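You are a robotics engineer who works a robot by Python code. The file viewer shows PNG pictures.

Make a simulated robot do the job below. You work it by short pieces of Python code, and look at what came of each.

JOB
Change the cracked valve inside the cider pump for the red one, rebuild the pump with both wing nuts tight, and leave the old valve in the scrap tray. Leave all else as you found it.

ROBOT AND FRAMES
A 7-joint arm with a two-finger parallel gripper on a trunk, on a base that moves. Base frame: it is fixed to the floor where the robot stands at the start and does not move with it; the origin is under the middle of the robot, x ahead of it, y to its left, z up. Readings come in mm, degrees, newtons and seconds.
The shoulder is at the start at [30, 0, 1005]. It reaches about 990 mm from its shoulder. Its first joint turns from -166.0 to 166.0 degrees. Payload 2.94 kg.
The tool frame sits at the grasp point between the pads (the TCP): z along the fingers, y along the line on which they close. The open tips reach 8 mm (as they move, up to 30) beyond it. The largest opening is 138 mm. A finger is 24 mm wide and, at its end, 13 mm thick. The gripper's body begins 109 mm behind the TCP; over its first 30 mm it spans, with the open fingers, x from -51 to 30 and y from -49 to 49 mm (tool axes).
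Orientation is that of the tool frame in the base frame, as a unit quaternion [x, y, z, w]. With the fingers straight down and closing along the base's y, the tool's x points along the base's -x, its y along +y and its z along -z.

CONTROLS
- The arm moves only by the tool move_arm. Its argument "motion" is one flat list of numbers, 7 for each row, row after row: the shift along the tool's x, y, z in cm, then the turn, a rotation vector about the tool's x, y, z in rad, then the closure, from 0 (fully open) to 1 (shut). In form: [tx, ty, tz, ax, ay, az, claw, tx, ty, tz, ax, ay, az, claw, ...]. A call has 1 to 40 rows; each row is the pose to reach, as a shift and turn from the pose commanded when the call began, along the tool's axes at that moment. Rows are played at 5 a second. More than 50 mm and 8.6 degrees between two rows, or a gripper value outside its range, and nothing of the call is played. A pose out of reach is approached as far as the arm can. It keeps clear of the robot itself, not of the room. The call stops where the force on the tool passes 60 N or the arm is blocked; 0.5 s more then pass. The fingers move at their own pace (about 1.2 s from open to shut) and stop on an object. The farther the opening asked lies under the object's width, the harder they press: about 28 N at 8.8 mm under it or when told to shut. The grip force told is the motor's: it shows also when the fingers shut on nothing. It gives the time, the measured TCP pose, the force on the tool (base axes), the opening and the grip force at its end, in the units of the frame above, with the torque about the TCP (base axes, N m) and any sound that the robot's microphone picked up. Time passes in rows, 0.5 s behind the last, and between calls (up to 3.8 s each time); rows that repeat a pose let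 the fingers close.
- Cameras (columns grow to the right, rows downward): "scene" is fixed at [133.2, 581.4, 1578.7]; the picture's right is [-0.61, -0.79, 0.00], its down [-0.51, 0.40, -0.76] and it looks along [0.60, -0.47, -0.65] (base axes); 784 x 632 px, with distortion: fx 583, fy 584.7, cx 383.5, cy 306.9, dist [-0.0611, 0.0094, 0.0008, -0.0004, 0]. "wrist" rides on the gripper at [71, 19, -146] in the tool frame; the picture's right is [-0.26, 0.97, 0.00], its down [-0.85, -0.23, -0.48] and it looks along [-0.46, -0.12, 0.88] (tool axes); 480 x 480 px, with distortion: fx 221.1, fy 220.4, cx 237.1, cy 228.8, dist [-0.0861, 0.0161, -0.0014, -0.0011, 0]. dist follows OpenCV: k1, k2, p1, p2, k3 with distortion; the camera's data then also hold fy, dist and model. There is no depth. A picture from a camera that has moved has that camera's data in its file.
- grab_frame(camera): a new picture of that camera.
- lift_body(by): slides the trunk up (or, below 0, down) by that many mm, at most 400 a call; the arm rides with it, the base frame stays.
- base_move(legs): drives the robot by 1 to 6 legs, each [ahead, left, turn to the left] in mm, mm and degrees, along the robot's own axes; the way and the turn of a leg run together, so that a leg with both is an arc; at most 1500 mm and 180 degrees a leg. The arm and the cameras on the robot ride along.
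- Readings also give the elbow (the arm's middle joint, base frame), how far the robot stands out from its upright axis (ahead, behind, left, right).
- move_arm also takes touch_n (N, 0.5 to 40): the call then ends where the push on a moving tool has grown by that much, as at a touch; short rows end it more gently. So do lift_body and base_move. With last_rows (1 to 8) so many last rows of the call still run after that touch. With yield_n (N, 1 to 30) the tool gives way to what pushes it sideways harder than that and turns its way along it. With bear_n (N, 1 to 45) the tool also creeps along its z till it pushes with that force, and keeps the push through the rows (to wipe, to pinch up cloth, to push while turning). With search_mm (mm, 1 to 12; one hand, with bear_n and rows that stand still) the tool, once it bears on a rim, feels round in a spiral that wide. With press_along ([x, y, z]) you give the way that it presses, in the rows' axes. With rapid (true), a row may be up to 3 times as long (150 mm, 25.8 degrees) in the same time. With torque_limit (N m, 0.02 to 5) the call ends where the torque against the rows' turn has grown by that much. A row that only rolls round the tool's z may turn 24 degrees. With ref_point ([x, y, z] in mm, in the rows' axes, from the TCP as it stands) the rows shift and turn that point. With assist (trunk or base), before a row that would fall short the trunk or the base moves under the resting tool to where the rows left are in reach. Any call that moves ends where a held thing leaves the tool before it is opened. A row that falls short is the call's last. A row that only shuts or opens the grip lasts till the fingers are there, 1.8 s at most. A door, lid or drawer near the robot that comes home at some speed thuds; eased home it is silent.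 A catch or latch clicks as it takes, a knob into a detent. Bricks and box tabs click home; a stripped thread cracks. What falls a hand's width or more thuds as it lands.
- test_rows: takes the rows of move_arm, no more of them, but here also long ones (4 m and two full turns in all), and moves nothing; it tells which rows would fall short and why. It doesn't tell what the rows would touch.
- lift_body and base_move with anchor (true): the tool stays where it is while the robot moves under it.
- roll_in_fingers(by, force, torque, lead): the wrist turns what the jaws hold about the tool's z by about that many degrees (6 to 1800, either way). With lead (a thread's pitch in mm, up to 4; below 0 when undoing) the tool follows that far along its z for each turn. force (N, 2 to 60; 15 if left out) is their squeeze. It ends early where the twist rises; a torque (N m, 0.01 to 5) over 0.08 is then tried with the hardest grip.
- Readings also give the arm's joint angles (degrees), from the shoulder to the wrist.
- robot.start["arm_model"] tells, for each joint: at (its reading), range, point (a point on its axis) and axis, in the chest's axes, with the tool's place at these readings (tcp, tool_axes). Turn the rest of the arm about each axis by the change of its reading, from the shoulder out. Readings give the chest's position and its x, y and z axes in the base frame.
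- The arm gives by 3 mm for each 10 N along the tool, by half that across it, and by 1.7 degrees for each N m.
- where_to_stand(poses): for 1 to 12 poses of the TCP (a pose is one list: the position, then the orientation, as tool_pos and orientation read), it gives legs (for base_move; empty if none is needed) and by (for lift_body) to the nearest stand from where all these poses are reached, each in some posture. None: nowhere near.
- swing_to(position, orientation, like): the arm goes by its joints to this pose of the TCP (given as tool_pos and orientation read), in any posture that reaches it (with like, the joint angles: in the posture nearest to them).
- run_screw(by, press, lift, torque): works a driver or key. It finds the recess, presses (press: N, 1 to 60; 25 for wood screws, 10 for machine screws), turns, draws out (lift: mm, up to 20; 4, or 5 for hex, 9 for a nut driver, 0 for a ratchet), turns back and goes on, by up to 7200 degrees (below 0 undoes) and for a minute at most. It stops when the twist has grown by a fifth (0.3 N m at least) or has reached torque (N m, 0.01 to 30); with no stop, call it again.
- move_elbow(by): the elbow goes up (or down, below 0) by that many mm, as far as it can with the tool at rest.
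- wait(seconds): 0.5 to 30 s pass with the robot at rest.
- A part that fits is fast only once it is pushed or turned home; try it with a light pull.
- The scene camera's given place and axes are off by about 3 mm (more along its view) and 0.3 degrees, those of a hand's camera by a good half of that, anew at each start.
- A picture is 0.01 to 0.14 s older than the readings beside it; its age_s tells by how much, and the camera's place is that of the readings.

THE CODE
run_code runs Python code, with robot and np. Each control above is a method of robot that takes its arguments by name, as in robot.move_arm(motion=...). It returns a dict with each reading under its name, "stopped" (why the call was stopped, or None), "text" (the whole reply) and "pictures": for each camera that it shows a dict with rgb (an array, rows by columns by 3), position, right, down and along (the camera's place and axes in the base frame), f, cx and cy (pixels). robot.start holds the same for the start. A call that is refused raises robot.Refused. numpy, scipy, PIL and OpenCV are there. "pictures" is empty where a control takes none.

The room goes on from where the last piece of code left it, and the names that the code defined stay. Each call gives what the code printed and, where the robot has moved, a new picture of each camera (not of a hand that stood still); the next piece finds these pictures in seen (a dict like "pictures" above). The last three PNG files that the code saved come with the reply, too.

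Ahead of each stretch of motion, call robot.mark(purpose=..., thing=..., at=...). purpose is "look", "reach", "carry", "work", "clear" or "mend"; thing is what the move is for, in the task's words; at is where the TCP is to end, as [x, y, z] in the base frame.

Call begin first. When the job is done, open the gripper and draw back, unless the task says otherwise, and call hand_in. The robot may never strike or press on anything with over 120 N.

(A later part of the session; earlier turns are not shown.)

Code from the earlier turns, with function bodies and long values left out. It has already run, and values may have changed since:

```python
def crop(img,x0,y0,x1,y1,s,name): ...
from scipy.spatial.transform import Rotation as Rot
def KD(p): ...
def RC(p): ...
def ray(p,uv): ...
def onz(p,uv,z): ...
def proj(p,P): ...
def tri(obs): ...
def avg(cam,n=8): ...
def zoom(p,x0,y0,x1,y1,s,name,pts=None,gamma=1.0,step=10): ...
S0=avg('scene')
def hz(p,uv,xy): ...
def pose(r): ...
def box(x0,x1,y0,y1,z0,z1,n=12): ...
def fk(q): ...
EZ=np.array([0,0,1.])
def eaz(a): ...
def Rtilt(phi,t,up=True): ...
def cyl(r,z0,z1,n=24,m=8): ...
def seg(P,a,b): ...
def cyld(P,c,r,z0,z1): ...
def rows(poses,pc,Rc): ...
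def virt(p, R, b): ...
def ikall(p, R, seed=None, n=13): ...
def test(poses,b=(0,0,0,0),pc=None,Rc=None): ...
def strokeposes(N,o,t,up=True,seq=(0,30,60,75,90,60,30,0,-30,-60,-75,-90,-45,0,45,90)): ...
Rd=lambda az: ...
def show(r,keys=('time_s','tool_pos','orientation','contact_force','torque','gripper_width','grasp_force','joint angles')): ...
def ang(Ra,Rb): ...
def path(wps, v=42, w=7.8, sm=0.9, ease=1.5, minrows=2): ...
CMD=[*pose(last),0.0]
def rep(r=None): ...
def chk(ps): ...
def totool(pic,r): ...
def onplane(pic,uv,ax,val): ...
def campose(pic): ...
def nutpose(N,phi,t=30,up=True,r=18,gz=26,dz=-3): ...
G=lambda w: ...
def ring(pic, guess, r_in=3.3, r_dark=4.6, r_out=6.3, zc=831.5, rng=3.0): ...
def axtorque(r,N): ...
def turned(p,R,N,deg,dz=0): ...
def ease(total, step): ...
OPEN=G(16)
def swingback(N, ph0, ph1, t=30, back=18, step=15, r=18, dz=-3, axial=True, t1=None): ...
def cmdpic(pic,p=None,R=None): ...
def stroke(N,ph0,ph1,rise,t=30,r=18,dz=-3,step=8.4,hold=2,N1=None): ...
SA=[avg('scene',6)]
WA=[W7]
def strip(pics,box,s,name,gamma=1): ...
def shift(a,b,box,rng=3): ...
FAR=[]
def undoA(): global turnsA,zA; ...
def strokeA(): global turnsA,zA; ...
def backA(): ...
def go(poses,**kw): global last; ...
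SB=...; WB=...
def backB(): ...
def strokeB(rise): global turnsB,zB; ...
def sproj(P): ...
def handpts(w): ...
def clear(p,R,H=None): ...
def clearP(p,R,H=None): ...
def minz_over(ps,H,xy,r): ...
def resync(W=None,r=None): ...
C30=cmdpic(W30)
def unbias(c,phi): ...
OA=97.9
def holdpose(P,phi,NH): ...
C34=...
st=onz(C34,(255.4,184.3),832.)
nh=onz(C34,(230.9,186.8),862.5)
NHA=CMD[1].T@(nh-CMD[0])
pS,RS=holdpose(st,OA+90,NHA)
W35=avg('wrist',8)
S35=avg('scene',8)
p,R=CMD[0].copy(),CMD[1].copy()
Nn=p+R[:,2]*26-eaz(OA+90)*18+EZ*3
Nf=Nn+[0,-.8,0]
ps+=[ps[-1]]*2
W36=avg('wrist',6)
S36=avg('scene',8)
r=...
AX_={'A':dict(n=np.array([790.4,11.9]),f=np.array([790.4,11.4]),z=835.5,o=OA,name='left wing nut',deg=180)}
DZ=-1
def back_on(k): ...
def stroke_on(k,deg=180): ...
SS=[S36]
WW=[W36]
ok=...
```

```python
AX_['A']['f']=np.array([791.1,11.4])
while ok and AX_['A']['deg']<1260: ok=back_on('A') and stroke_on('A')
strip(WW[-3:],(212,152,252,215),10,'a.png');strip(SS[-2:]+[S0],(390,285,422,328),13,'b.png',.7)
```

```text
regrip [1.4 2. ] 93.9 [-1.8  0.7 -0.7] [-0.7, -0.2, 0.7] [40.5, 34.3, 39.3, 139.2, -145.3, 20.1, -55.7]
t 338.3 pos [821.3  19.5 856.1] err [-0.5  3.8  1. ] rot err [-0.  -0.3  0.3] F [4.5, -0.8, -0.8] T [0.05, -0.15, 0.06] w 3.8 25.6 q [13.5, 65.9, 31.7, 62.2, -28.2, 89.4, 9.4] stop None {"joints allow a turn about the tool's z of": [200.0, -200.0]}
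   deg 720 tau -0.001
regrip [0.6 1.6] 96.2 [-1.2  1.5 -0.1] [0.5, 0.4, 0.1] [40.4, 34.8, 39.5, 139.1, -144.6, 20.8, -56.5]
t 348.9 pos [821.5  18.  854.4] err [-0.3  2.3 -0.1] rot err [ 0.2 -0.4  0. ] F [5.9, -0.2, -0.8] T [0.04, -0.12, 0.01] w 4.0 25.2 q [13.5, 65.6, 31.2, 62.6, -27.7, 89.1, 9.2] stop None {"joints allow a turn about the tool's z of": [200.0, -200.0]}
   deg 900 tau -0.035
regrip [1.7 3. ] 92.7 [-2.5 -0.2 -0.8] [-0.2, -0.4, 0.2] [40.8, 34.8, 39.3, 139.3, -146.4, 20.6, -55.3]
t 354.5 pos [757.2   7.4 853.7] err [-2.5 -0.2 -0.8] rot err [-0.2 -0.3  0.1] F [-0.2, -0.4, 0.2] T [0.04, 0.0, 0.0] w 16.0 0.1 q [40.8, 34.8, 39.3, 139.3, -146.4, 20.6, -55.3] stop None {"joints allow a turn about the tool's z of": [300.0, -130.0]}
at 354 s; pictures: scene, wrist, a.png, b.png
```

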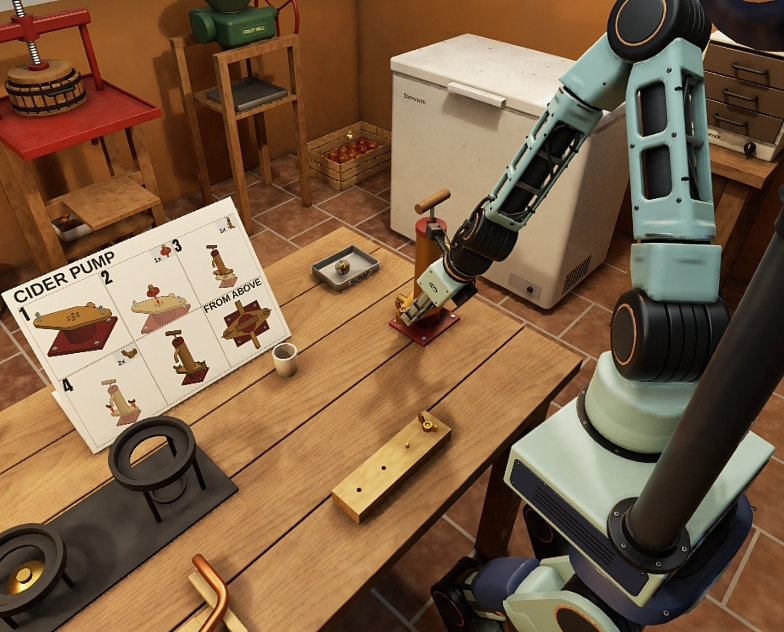

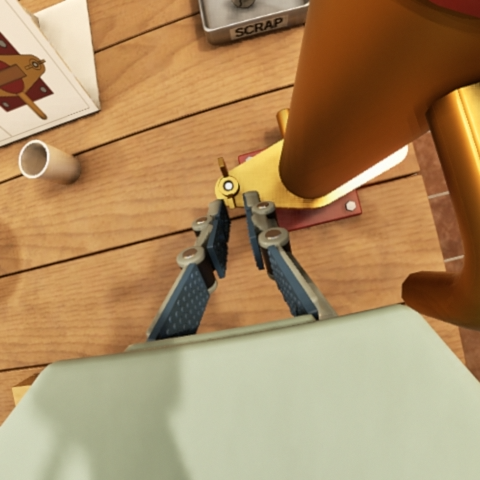

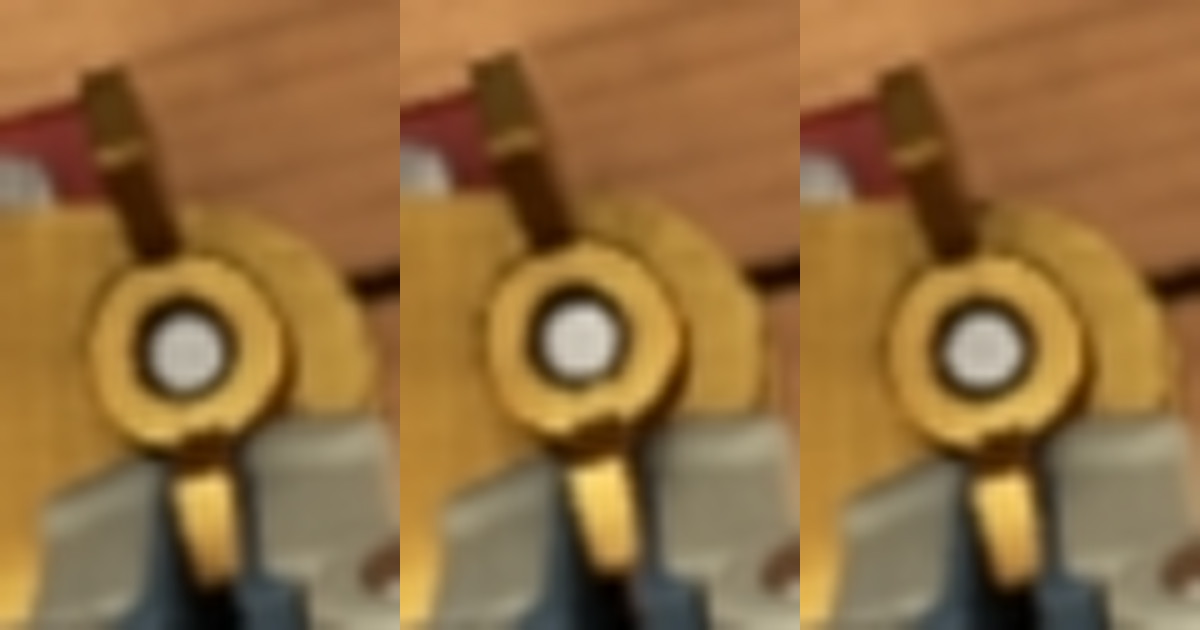

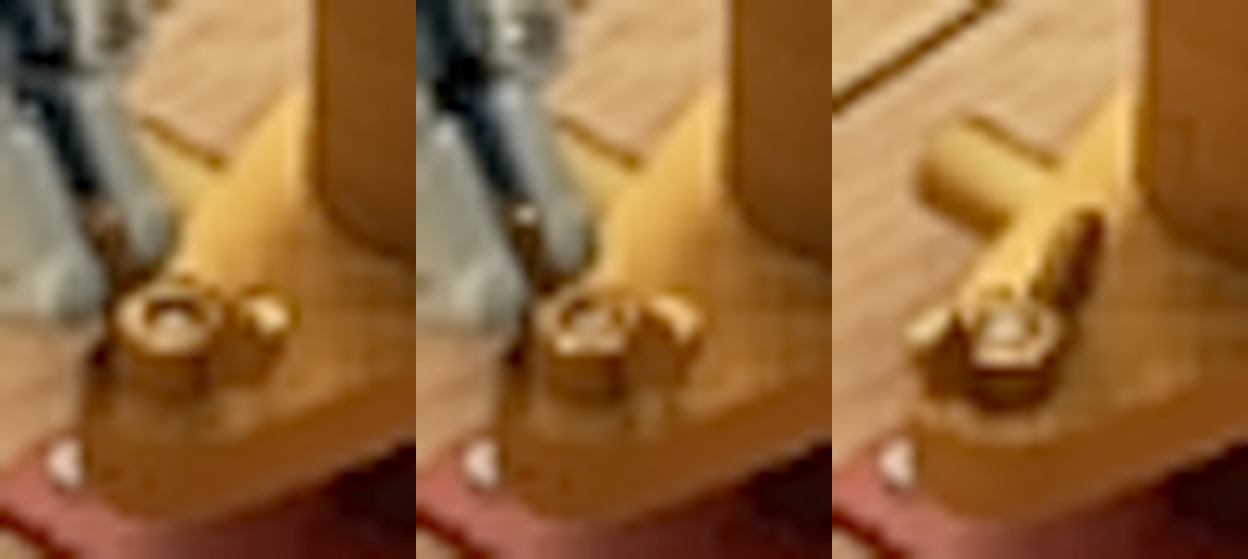

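```python
AX_['A']['n']=np.array([790.9,12.4]);AX_['A']['f']=np.array([791.6,11.4])
ok=stroke_on('A')
while ok and AX_['A']['deg']<1260: ok=back_on('A') and stroke_on('A')
strip(WW[-3:],(212,152,252,215),10,'a.png');strip(SS[-2:]+[S0],(390,285,422,328),13,'b.png',.7)
```

```text
t 360.4 pos [820.5  18.2 853.9] err [-1.8  2.5  0. ] rot err [-0.1 -0.4  0.3] F [3.4, 0.0, 0.7] T [0.06, -0.02, 0.04] w 4.1 25.5 q [13.6, 66.1, 32.0, 62.3, -28.7, 89.4, 9.6] stop None {"joints allow a turn about the tool's z of": [200.0, -200.0]}
   deg 1080 tau 0.017
regrip [0.2 1.7] 93.5 [-0.3  0.9  0.6] [0.9, 0.1, 0.2] [40.8, 35.0, 39.7, 138.9, -144.8, 20.6, -56.7]
t 370.8 pos [821.2  17.6 853.7] err [-1.1  1.9  0.4] rot err [-0.  -0.3 -0.2] F [0.5, 3.1, -0.9] T [0.03, 0.09, -0.01] w 4.2 25.6 q [13.8, 66.4, 32.1, 62.2, -28.7, 89.3, 9.8] stop None {"joints allow a turn about the tool's z of": [200.0, -200.0]}
   deg 1260 tau 0.079
at 371 s; pictures: scene, wrist, a.png, b.png
```

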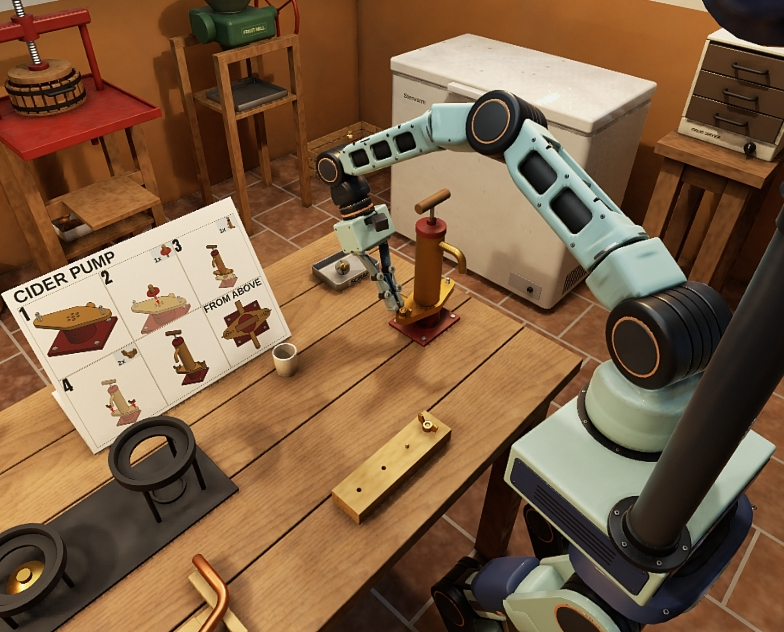

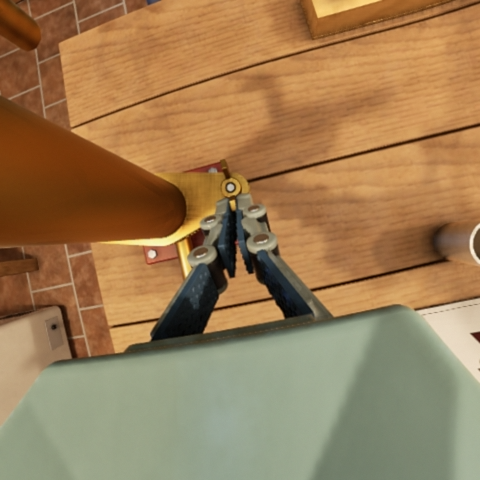

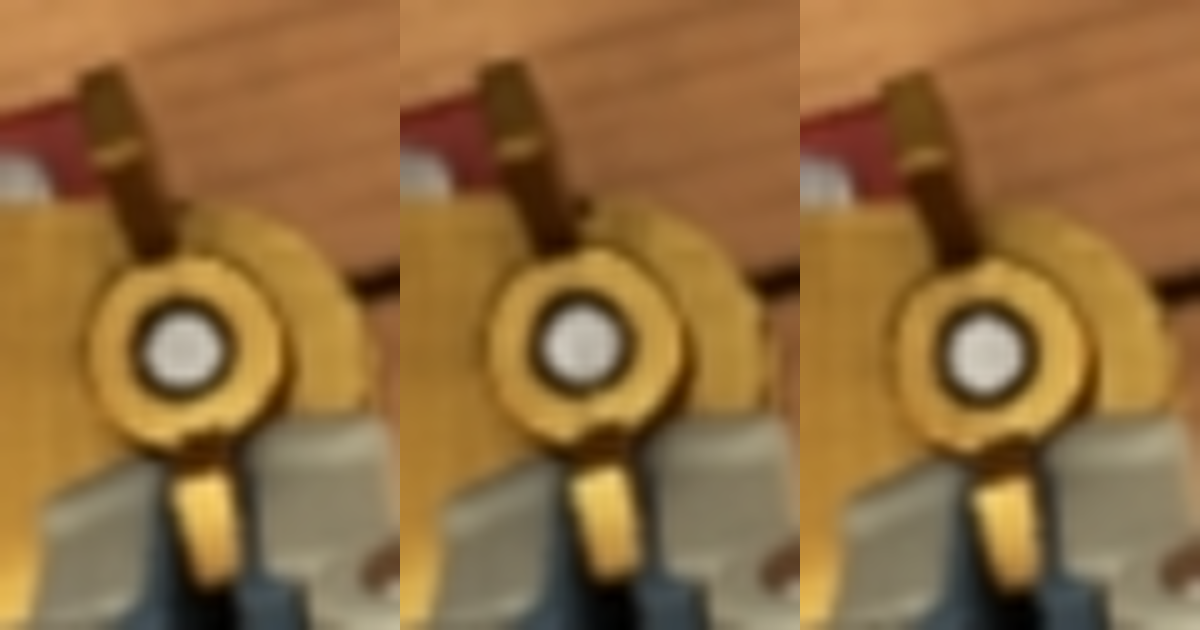

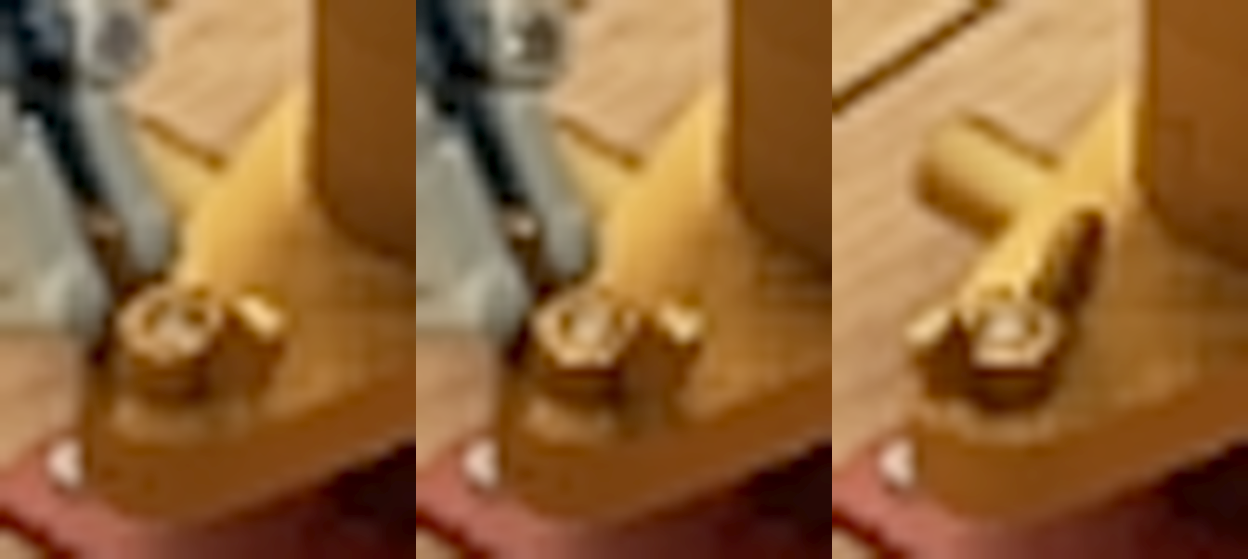

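```python
def final_stroke(k,d0=0,d1=180,step=5.5,tl=.3,tn=16,grip=True):
    s=AX_[k];o=s['o']
    def P(d): return (*nutpose(np.r_[s['n']+(s['f']-s['n'])*d/180,s['z']-.625*d/180],o+90-d,dz=DZ),1.)
    robot.mark(purpose='work',thing=s['name'],at=list(map(float,P(d1)[0])))
    if grip: go([P(d0)])
    ds=[d0+x for x in ease(d1-d0,step)]
    r=go([P(d) for d in ds],touch_n=tn,torque_limit=tl);rep()
    Rm=pose(r)[1];phi=np.degrees(np.arctan2(-Rm[1,2],-Rm[0,2]));d=(o+90-phi+90)%360-90
    print('turned to',round(d,1),'tau',round(axtorque(r,np.r_[s['n'],s['z']]),3));print(r['text'][:400])
    return r,d,P
ok=back_on('A')
if ok:
    r,dA,PA_=final_stroke('A')
    SS.append(avg('scene',6));WW.append(avg('wrist',4))
    strip(WW[-2:],(212,152,252,215),10,'a.png');strip(SS[-2:]+[S0],(390,285,422,328),13,'b.png',.7)
```

```text
regrip [1.2 1. ] 96.3 [-1.9  1.7 -0.1] [-0.4, 0.4, 0.1] [42.1, 35.5, 41.3, 139.2, -143.3, 21.4, -58.6]
t 383.7 pos [822.   17.7 853.6] err [-0.3  2.   1. ] rot err [ 0.2 -0.2 -0. ] F [4.3, 1.0, -1.0] T [0.04, -0.04, 0.04] w 4.1 25.3 q [14.1, 66.4, 32.7, 62.2, -29.0, 89.5, 9.8] stop None {"joints allow a turn about the tool's z of": [200.0, -200.0]}
turned to 180.3 tau 0.048
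time_s: 383.7
tool_pos: [822.0, 17.7, 853.6]
orientation: [-0.067, 0.964, -0.016, -0.256]
contact_force: [4.3, 1.0, -1.0]
torque: [0.04, -0.04, 0.04]
gripper_width: 4.1
grasp_force: 25.3
joint angles: [14.1, 66.4, 32.7, 62.2, -29.0, 89.5, 9.8]
elbow: [645.7, -51.5, 1239.8]
joints allow a turn about the tool's z of: [200.0, -200.0]
trunk travel left (down, up): [-340.0, 114.0]
robot x, y, heading:
at 384 s; pictures: scene, wrist, a.png, b.png
```

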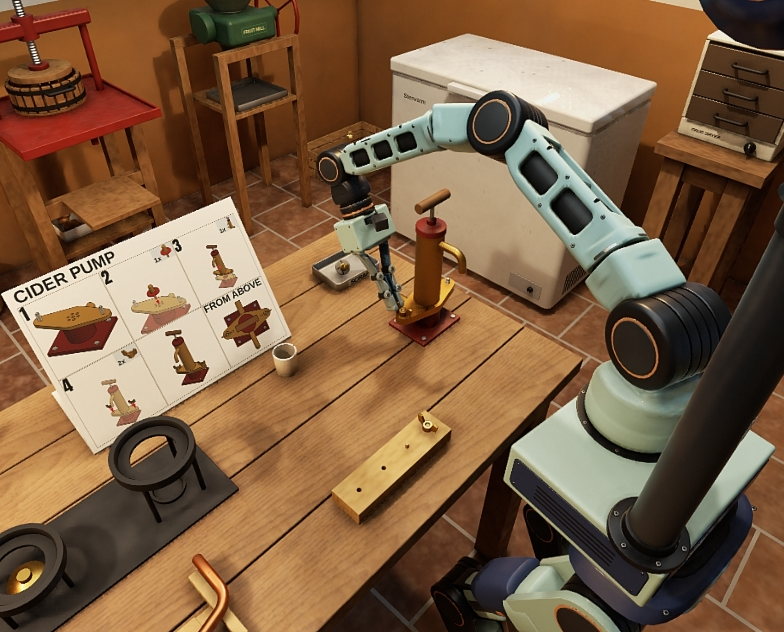

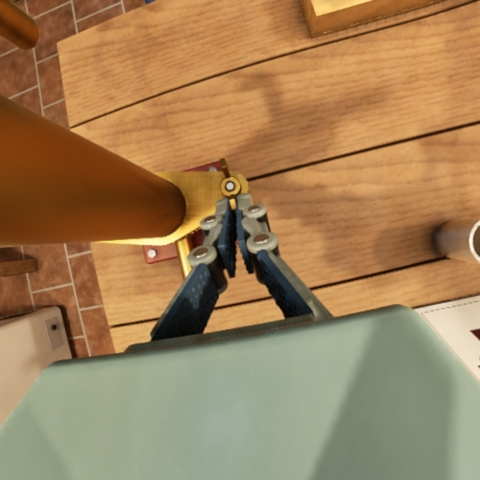

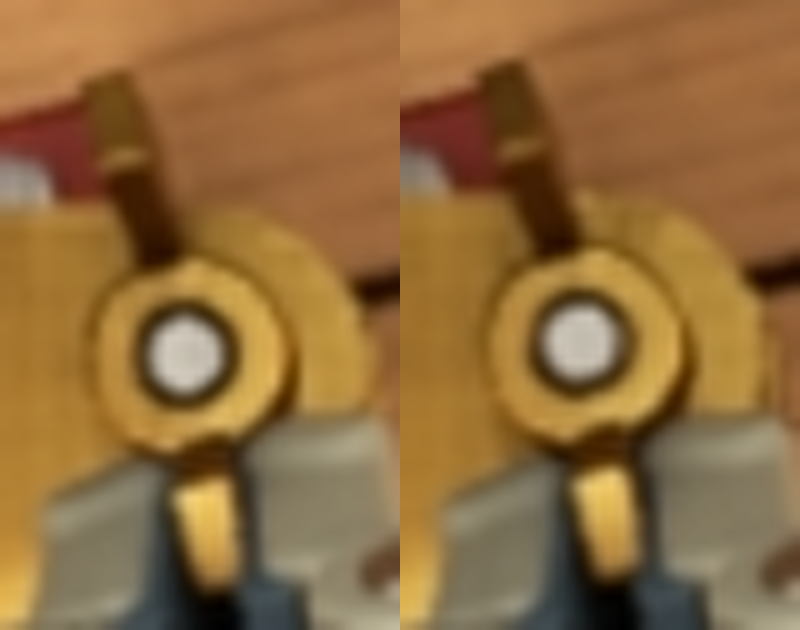

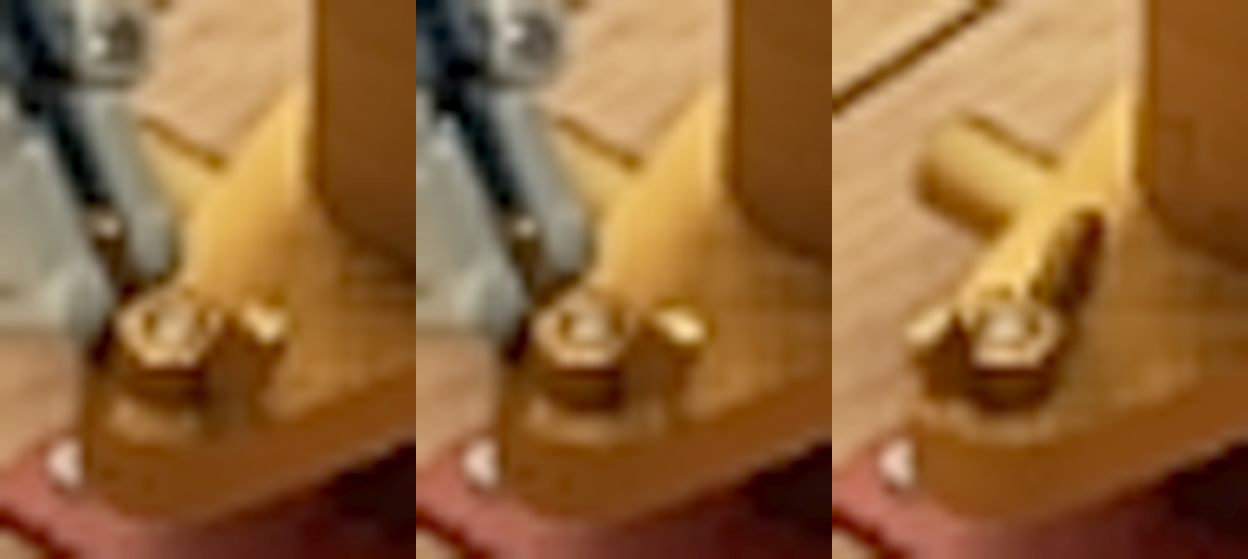

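```python
AX_['A']['deg']+=180;AX_['A']['z']-=.4
ok=back_on('A')
if ok:
    r,dA,PA_=final_stroke('A',step=4.9)
    SS.append(avg('scene',6));WW.append(avg('wrist',4))
    strip(WW[-2:],(212,152,252,215),10,'a.png');strip(SS[-2:]+[S0],(390,285,422,328),13,'b.png',.7)
```

```text
regrip [0.9 3. ] 90.8 [-1.6  0.1 -0.3] [0.8, 0.9, -0.5] [41.9, 35.9, 40.6, 139.0, -144.7, 21.4, -57.7]
STOP stopped in row 15: the force on the tool changed by as much as was asked; the commanded pose now lies on the row's line, as far along as the tool got
t 393.9 pos [763.8  32.5 852.9] err [-3.8  0.1  0.2] rot err [  0.3   0.2 -10.1] F [-3.6, -1.1, 2.6] T [0.23, -0.21, 0.23] w 9.2 27.5 q [16.3, 41.4, 40.5, 125.2, -87.5, 51.8, -38.1] stop stopped in row 15: the force on the tool changed by as much as was asked; the commanded pose now lies on the row's line, as far along as the tool got {"joints allow a turn about the tool's z of": [210.0, -130.0], 'stopped in row 15': "the force on the tool changed by as much as was asked; the commanded pose now lies on the row's line, as far along as the tool got"}
turned to 58.9 tau 0.332
time_s: 393.9
tool_pos: [763.8, 32.5, 852.9]
orientation: [0.872, -0.416, 0.231, 0.11]
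contact_force: [-3.6, -1.1, 2.6]
torque: [0.23, -0.21, 0.23]
gripper_width: 9.2
grasp_force: 27.5
joint angles: [16.3, 41.4, 40.5, 125.2, -87.5, 51.8, -38.1]
elbow: [566.8, -35.2, 1373.9]
joints allow a turn about the tool's z of: [210.0, -130.0]
trunk travel left (down, up): [-341.0, 113.0]
robot x, y, heading:
at 394 s; pictures: scene, wrist, a.png, b.png
```

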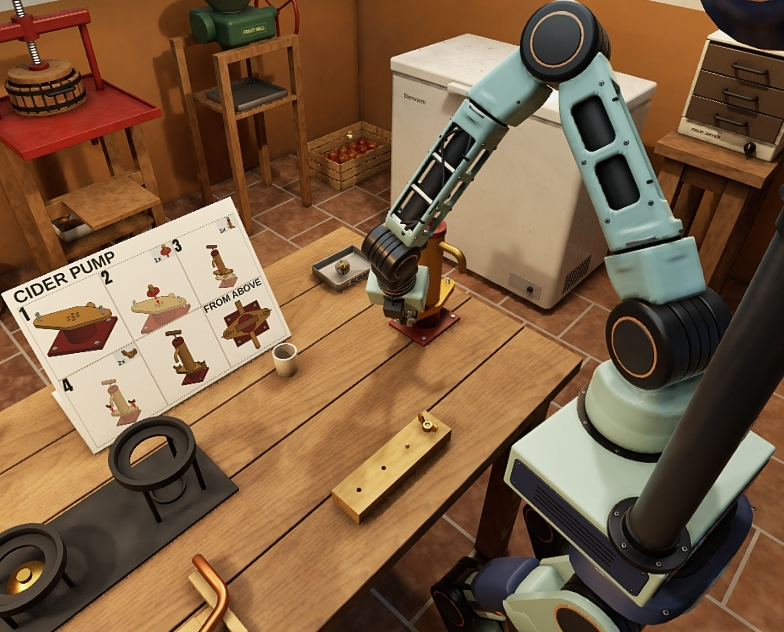

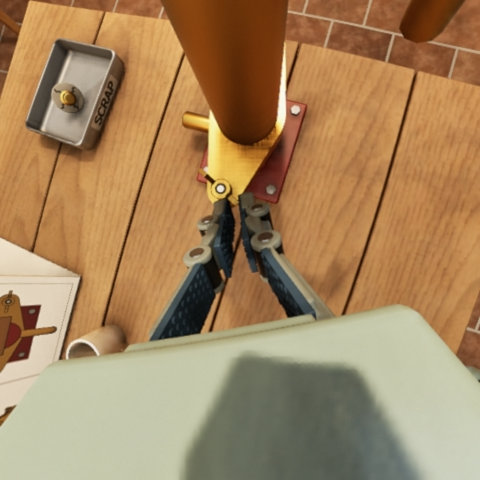

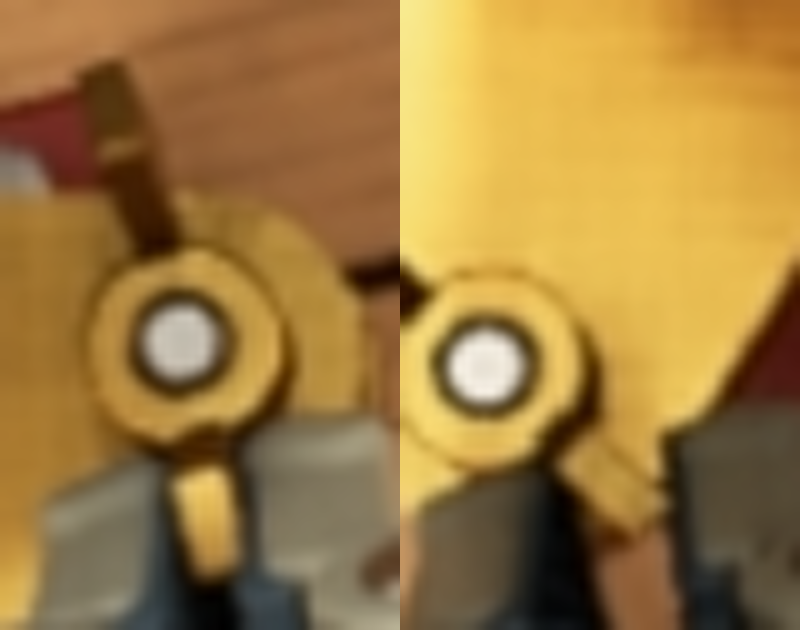

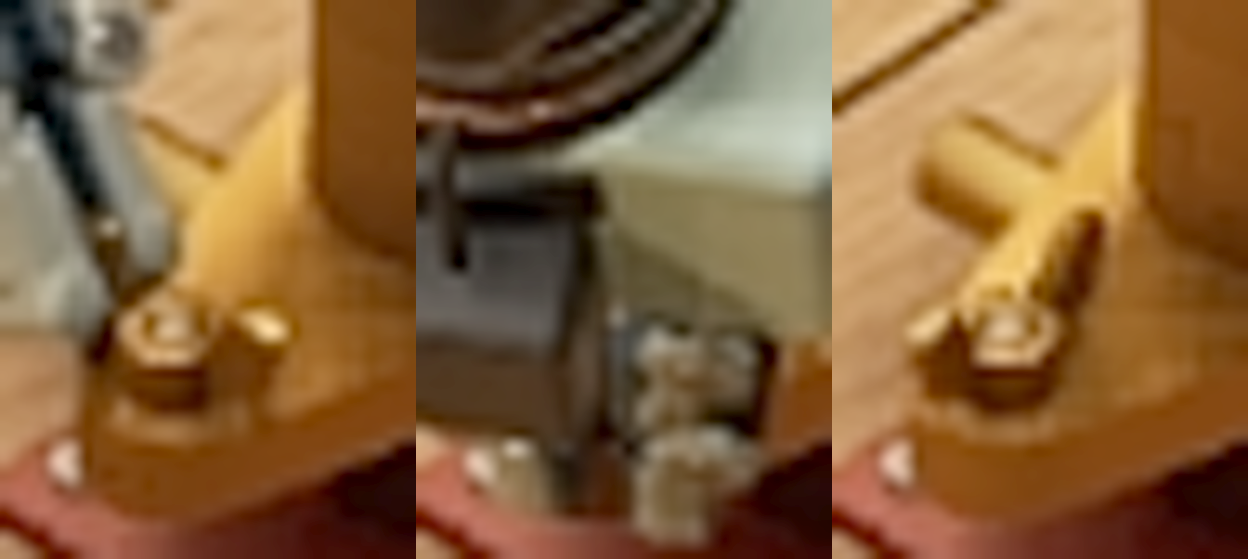

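```python
Wt=WW[-1]
a=onz(Wt,(202,171),841);b=onz(Wt,(236.5,203.5),841);print('A wing az',np.degrees(np.arctan2(*(b-a)[1::-1])))
resync(Wt);CMD[0]=CMD[0]+[.5,.15,-.6];CMD[1]=Rot.from_rotvec(np.radians([-.3,.3,-.35])).as_matrix()@CMD[1]
a=onz(C30,(211,121),807);b=onz(C30,(252,120.5),807);azB=np.degrees(np.arctan2(*(a-b)[1::-1]));cB=onz(C30,(232.8,127.3),797.5);print('B wings',azB,cB)
p,R=CMD[0].copy(),CMD[1].copy()
NRB=np.r_[cB[:2],822.6-19.5];pb,Rb=nutpose(NRB,8.)
preB=pb-Rb[:,2]*26
ps=[(p,R,G(24))]+path([(p,R,G(24)),(p-R[:,2]*36,R,G(24),14),(np.array([700,105,905.]),Rtilt(100,22),G(20)),(np.array([630,145,885.]),Rtilt(40,24),OPEN),(preB,Rb,OPEN,20)],sm=.8)
cl=[clear(a,b,handpts(138*(1-g))) for a,b,g in ps];print(min(cl));t=robot.test_rows(motion=rows(ps,CMD[0],CMD[1]))['text'];print(t)
if min(cl)[0]>10 and t.startswith('every'):
    robot.mark(purpose='clear',thing='left wing nut',at=list(map(float,p-R[:,2]*36)))
    robot.mark(purpose='reach',thing='right wing nut',at=list(map(float,pb)))
    r=go(ps);rep()
    W40=avg('wrist',6);S40=avg('scene',8);resync(W40);C40=cmdpic(W40)
    c=ring(C40,cB,r_dark=4.0,zc=797.5,rng=5);print(c)
    zoom(W40,195,135,285,220,10,'a.png',pts=proj(C40,[c[0]]),step=10);strip([S0,S40],(385,285,425,328),14,'b.png',.7)
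```

```text
A wing az 161.99670719900897
resync [-3.8  0.1  0.2] [-2.9  0.2  0.2] [  0.3   0.2 -10. ]
B wings 5.695701695460651 [572.  141.1 797.5]
(40.7, 'barrel')
every row is in reach
t 399.0 pos [615.8 149.1 845.3] err [0.2 1.9 0.2] rot err [-0.1 -0.  -0.1] F [-0.2, -0.1, 0.4] T [0.02, -0.02, -0.01] w 16.6 0.1 q [9.4, 47.8, 36.4, 109.6, -20.7, 61.8, 31.4] stop None {"joints allow a turn about the tool's z of": [220.0, -240.0]}
resync [0.2 1.9 0.2] [0.1 1.5 0.6] [-0.1  0.  -0.1]
(array([570.4, 140.2, 797.5]), np.float64(68.5))
at 399 s; pictures: scene, wrist, a.png, b.png
```

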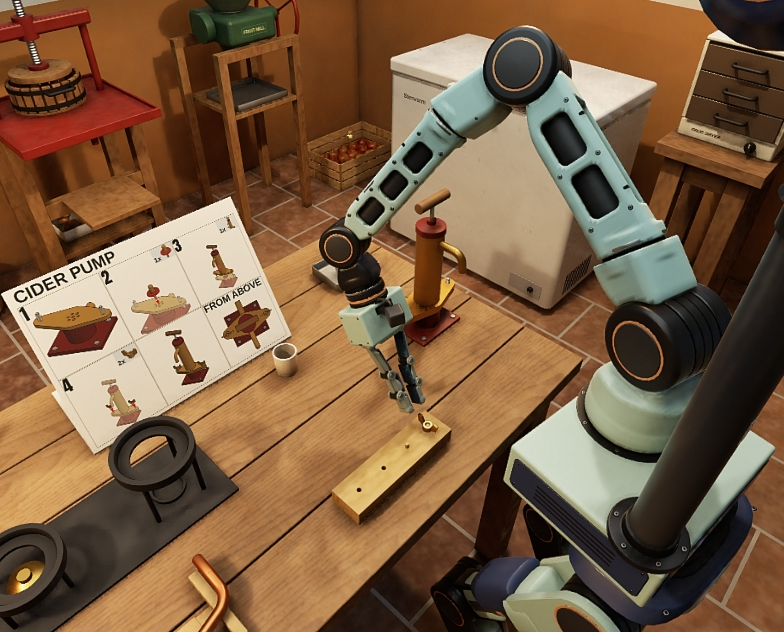

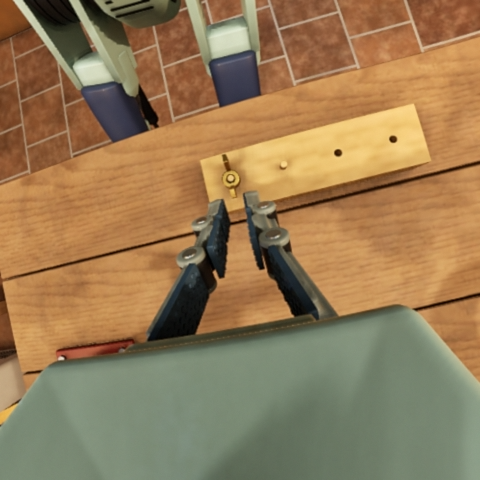

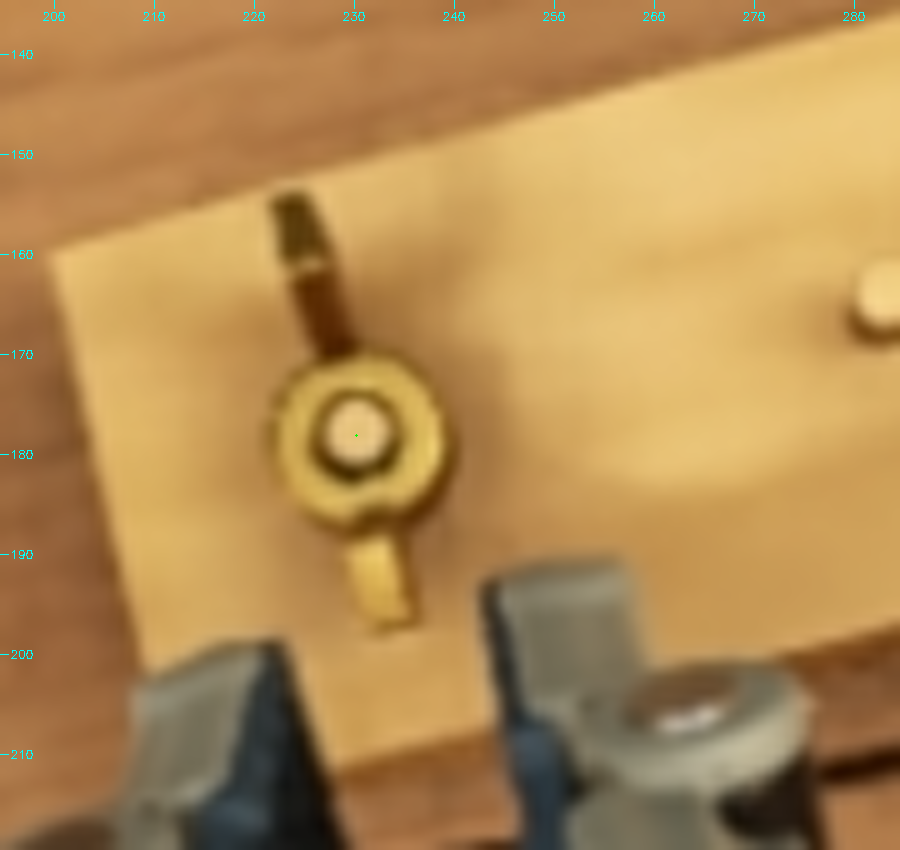

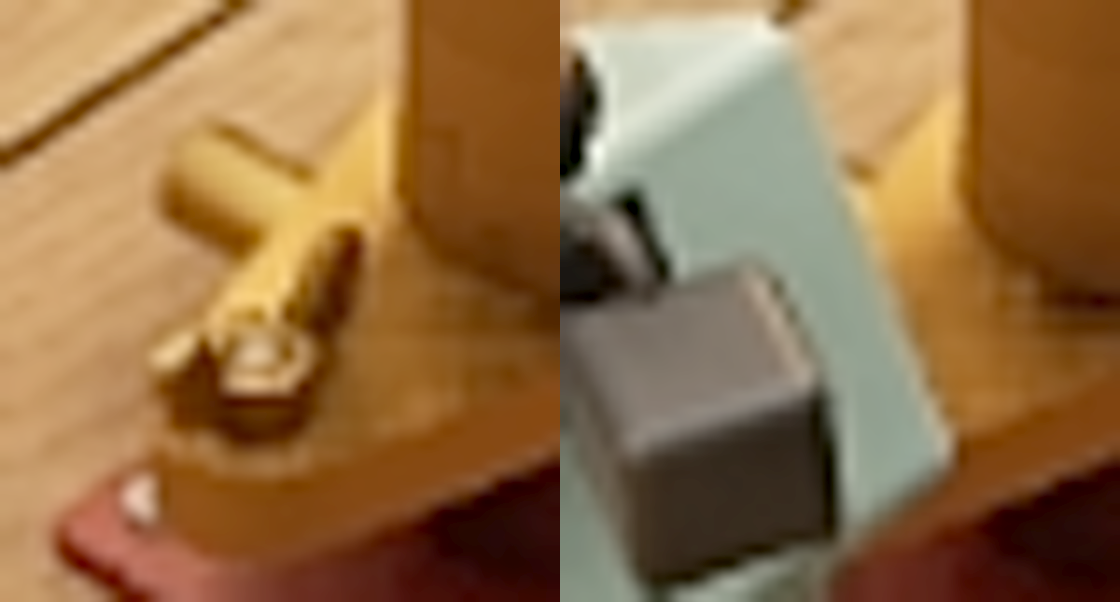

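```python
a=onz(C40,(223.6,153.7),807);b=onz(C40,(234,197.5),807);az=float(np.degrees(np.arctan2(*(b-a)[1::-1])));print(az)
PHB=az+1.0
NR=unbias(c[0],PHB);NR[2]=822.3-19.5
pb,Rb=nutpose(NR,PHB)
ps=path([tuple(CMD),(pb-Rb[:,2]*12,Rb,OPEN,12),(pb,Rb,OPEN,8)],sm=.5)
r=go(ps,touch_n=6);rep()
if not r['stopped']:
    r=go([(pb,Rb,1.)]*2);rep()
    W41=avg('wrist',6);C41=cmdpic(W41)
    nh=ring(C41,NR,r_dark=4.0,zc=797.5,rng=3)[0];NHB=Rb.T@(nh-pb);print(nh,NHB)
    OB=-82.1;STB=np.array([810.3,-125.1,832.])
    preS=holdpose(STB+[7,-20,30],OB+90,NHB)
    ps=path([(pb,Rb,1.),(pb+EZ*22,Rb,1.,8),(np.array([592,50,885.]),Rtilt(PHB,12),1.),(np.array([612,-90,900.]),Rtilt(0,0),1.),(np.array([720,-210,905.]),Rtilt(-10,8),1.),(preS[0]+[-22,-38,12],Rtilt(0,26),1.),(*preS,1.,18)],sm=.9)
    cl=[clear(a,b,handpts(4)) for a,b,g in ps];print(cl);t=robot.test_rows(motion=rows(ps,CMD[0],CMD[1]))['text'];print(t);print(np.array([q[0]-pb for q in ps[:5]]))
    if t.startswith('every') and r['gripper_width']>2 and min(cl)[0]>20:
        robot.mark(purpose='carry',thing='right wing nut',at=list(map(float,holdpose(STB+EZ*5,OB+90,NHB)[0])))
        r=go(ps);rep()
        W42=avg('wrist',8);C42=cmdpic(W42);S42=avg('scene',8);print(campose(W42)[0]-CMD[0])
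        zoom(W42,205,150,285,220,11,'a.png',pts=proj(C42,[STB,CMD[0]+CMD[1]@NHB]),step=5);strip([S0,S42],(385,285,425,328),14,'b.png',.7)
        strip([W41,W42],(210,150,255,220),9,'c.png')
```

```text
7.888763677817325
t 400.5 pos [602.1 144.7 823.3] err [ 0.8 -1.1  1. ] rot err [ 0.1  0.1 -0.2] F [-0.2, -0.3, 0.1] T [-0.01, 0.02, 0.01] w 16.6 0.0 q [8.7, 49.6, 35.0, 112.0, -22.3, 58.0, 31.6] stop None {"joints allow a turn about the tool's z of": [220.0, -240.0]}
t 401.5 pos [602.1 144.7 823.2] err [ 0.8 -1.1  0.9] rot err [ 0.1  0.1 -0.2] F [-1.3, -0.6, -0.8] T [0.01, -0.02, 0.01] w 3.9 24.8 q [8.7, 49.6, 35.1, 112.0, -22.3, 57.9, 31.6] stop None {'mean force': [-0.06, -0.11, -0.19], "joints allow a turn about the tool's z of": [220.0, -240.0]}
[571.2 140.3 797.5] [14.1 -0.8 36.8]
[(128.9, 'handle'), (129.6, 'handle'), (129.9, 'handle'), (122.1, 'handle'), (110.6, 'handle'), (104.7, 'spout'), (83.4, 'spout'), (65.1, 'spout'), (65.3, 'spout'), (62.1, 'spout'), (54.1, 'spout'), (56.2, 'spout'), (64.1, 'handle'), (59.9, 'handle'), (46.8, 'handle'), (41.8, 'handle'), (32.2, 'handle'), (25.7, 'handle'), (25.8, 'handle'), (26.9, 'handle')]
every row is in reach
[[  0.    0.    1.9]
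 [  0.    0.    7.7]
 [ -0.1  -0.9  15.8]
 [ -1.3 -13.4  26.5]
 [ -4.3 -44.3  40.7]]
t 405.8 pos [ 847.9 -140.4  885.6] err [ 0.4 -0.3 -1.2] rot err [-0.3  0.2  0. ] F [-0.6, -0.3, 0.7] T [-0.03, -0.02, 0.0] w 3.9 26.4 q [20.1, 69.9, 24.1, 44.2, -29.7, 99.1, -9.7] stop None {"joints allow a turn about the tool's z of": [200.0, -170.0]}
[-0.6 -0.4 -1.2]
at 406 s; pictures: scene, wrist, a.png, b.png, c.png
```

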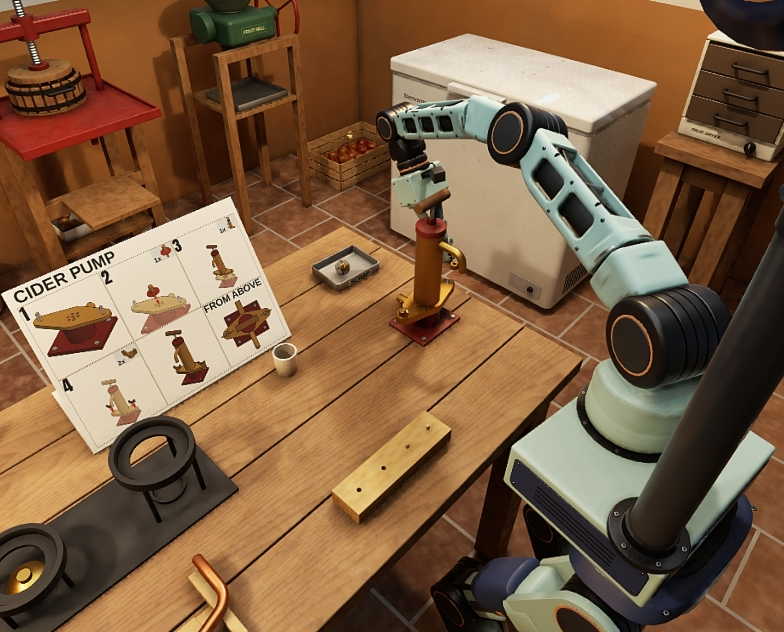

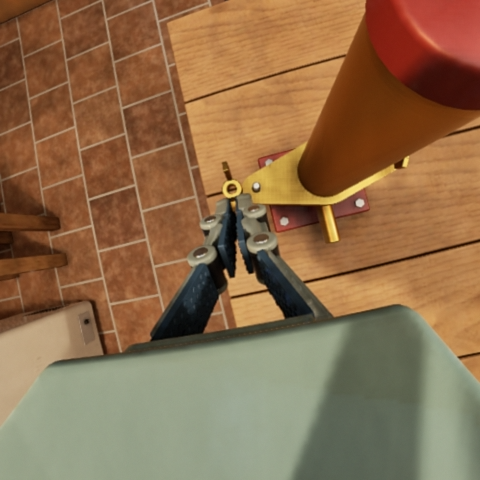

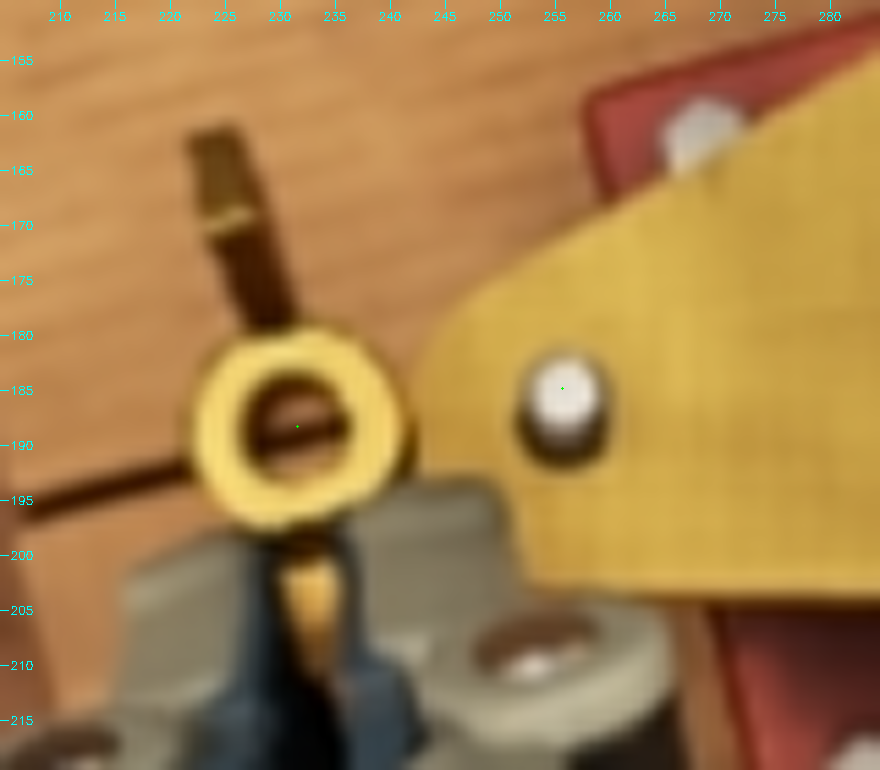

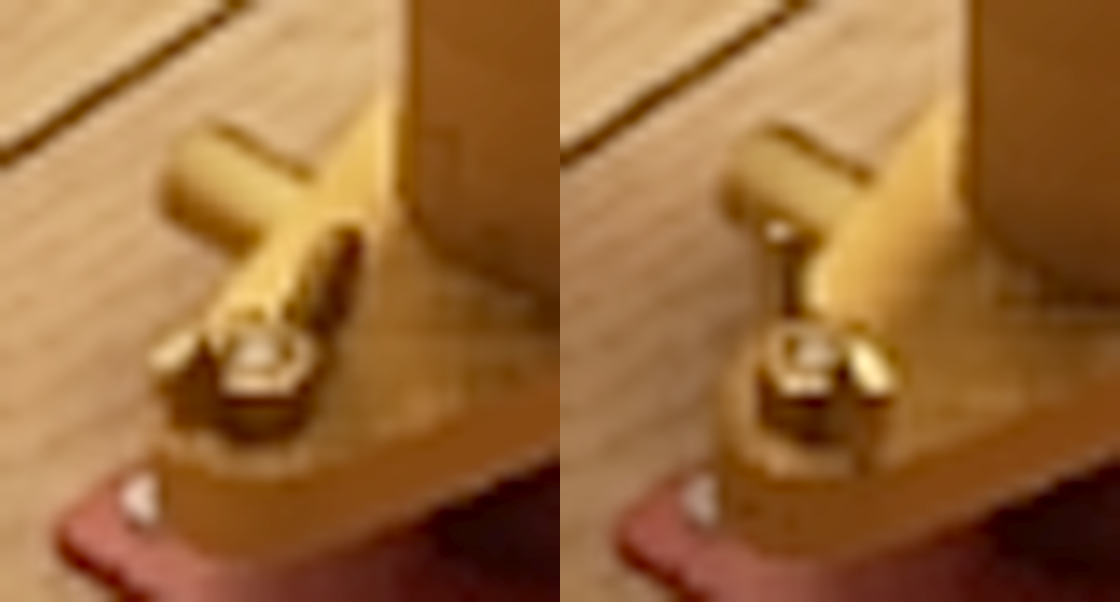

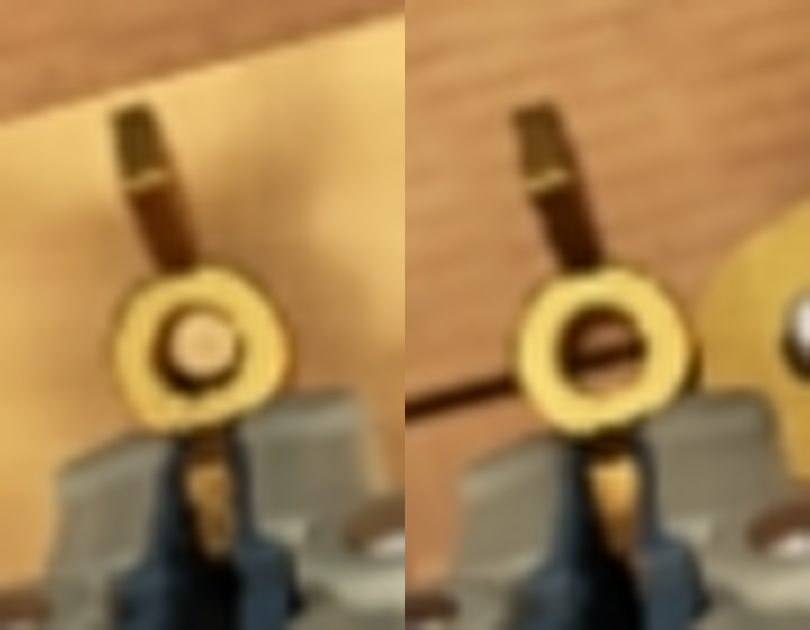

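```python
st=onz(C42,(255.9,185.3),832.);nh=onz(C42,(231.5,188.3),862.);print(st,nh)
NHB=CMD[1].T@(nh-CMD[0]);pS,RS=holdpose(st,OB+90,NHB)
ps=path([tuple(CMD),(pS+EZ*21,RS,1.,14),(pS+EZ*13,RS,1.,5)],sm=.5)+[(pS+EZ*h,RS,1.) for h in(11,9,7.5,6,4.5,3,1.5,0,-1)]
cl=[clear(a,b,handpts(4)) for a,b,g in ps];print(min(cl))
if min(cl)[0]>8:
    r=go(ps,touch_n=5);rep();print(CMD[0]-pS)
    W43=avg('wrist',8);S43=avg('scene',8)
    strip([WB[-2],WB[-1],W43],(212,152,252,215),10,'a.png');strip([SB[-2],SB[-1],S43],(435,262,465,292),13,'b.png',.7)
```

```text
[ 810.8 -124.9  832. ] [ 817.3 -145.1  862. ]
(18.0, 'handle')
STOP stopped in row 11: the force on the tool changed by as much as was asked; the commanded pose now lies on the row's line, as far along as the tool got
t 408.8 pos [ 841.8 -121.5  863.9] err [ 0.8 -1.6  0. ] rot err [ 0.4  0.2 -0.1] F [-0.9, 0.6, -0.2] T [-0.01, 0.02, -0.01] w 3.9 25.3 q [19.7, 69.7, 24.2, 48.8, -28.6, 95.4, -7.2] stop stopped in row 11: the force on the tool changed by as much as was asked; the commanded pose now lies on the row's line, as far along as the tool got {"joints allow a turn about the tool's z of": [200.0, -170.0], 'stopped in row 11': "the force on the tool changed by as much as was asked; the commanded pose now lies on the row's line, as far along as the tool got"}
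[0.  0.  7.1]
at 409 s; pictures: scene, wrist, a.png, b.png
```

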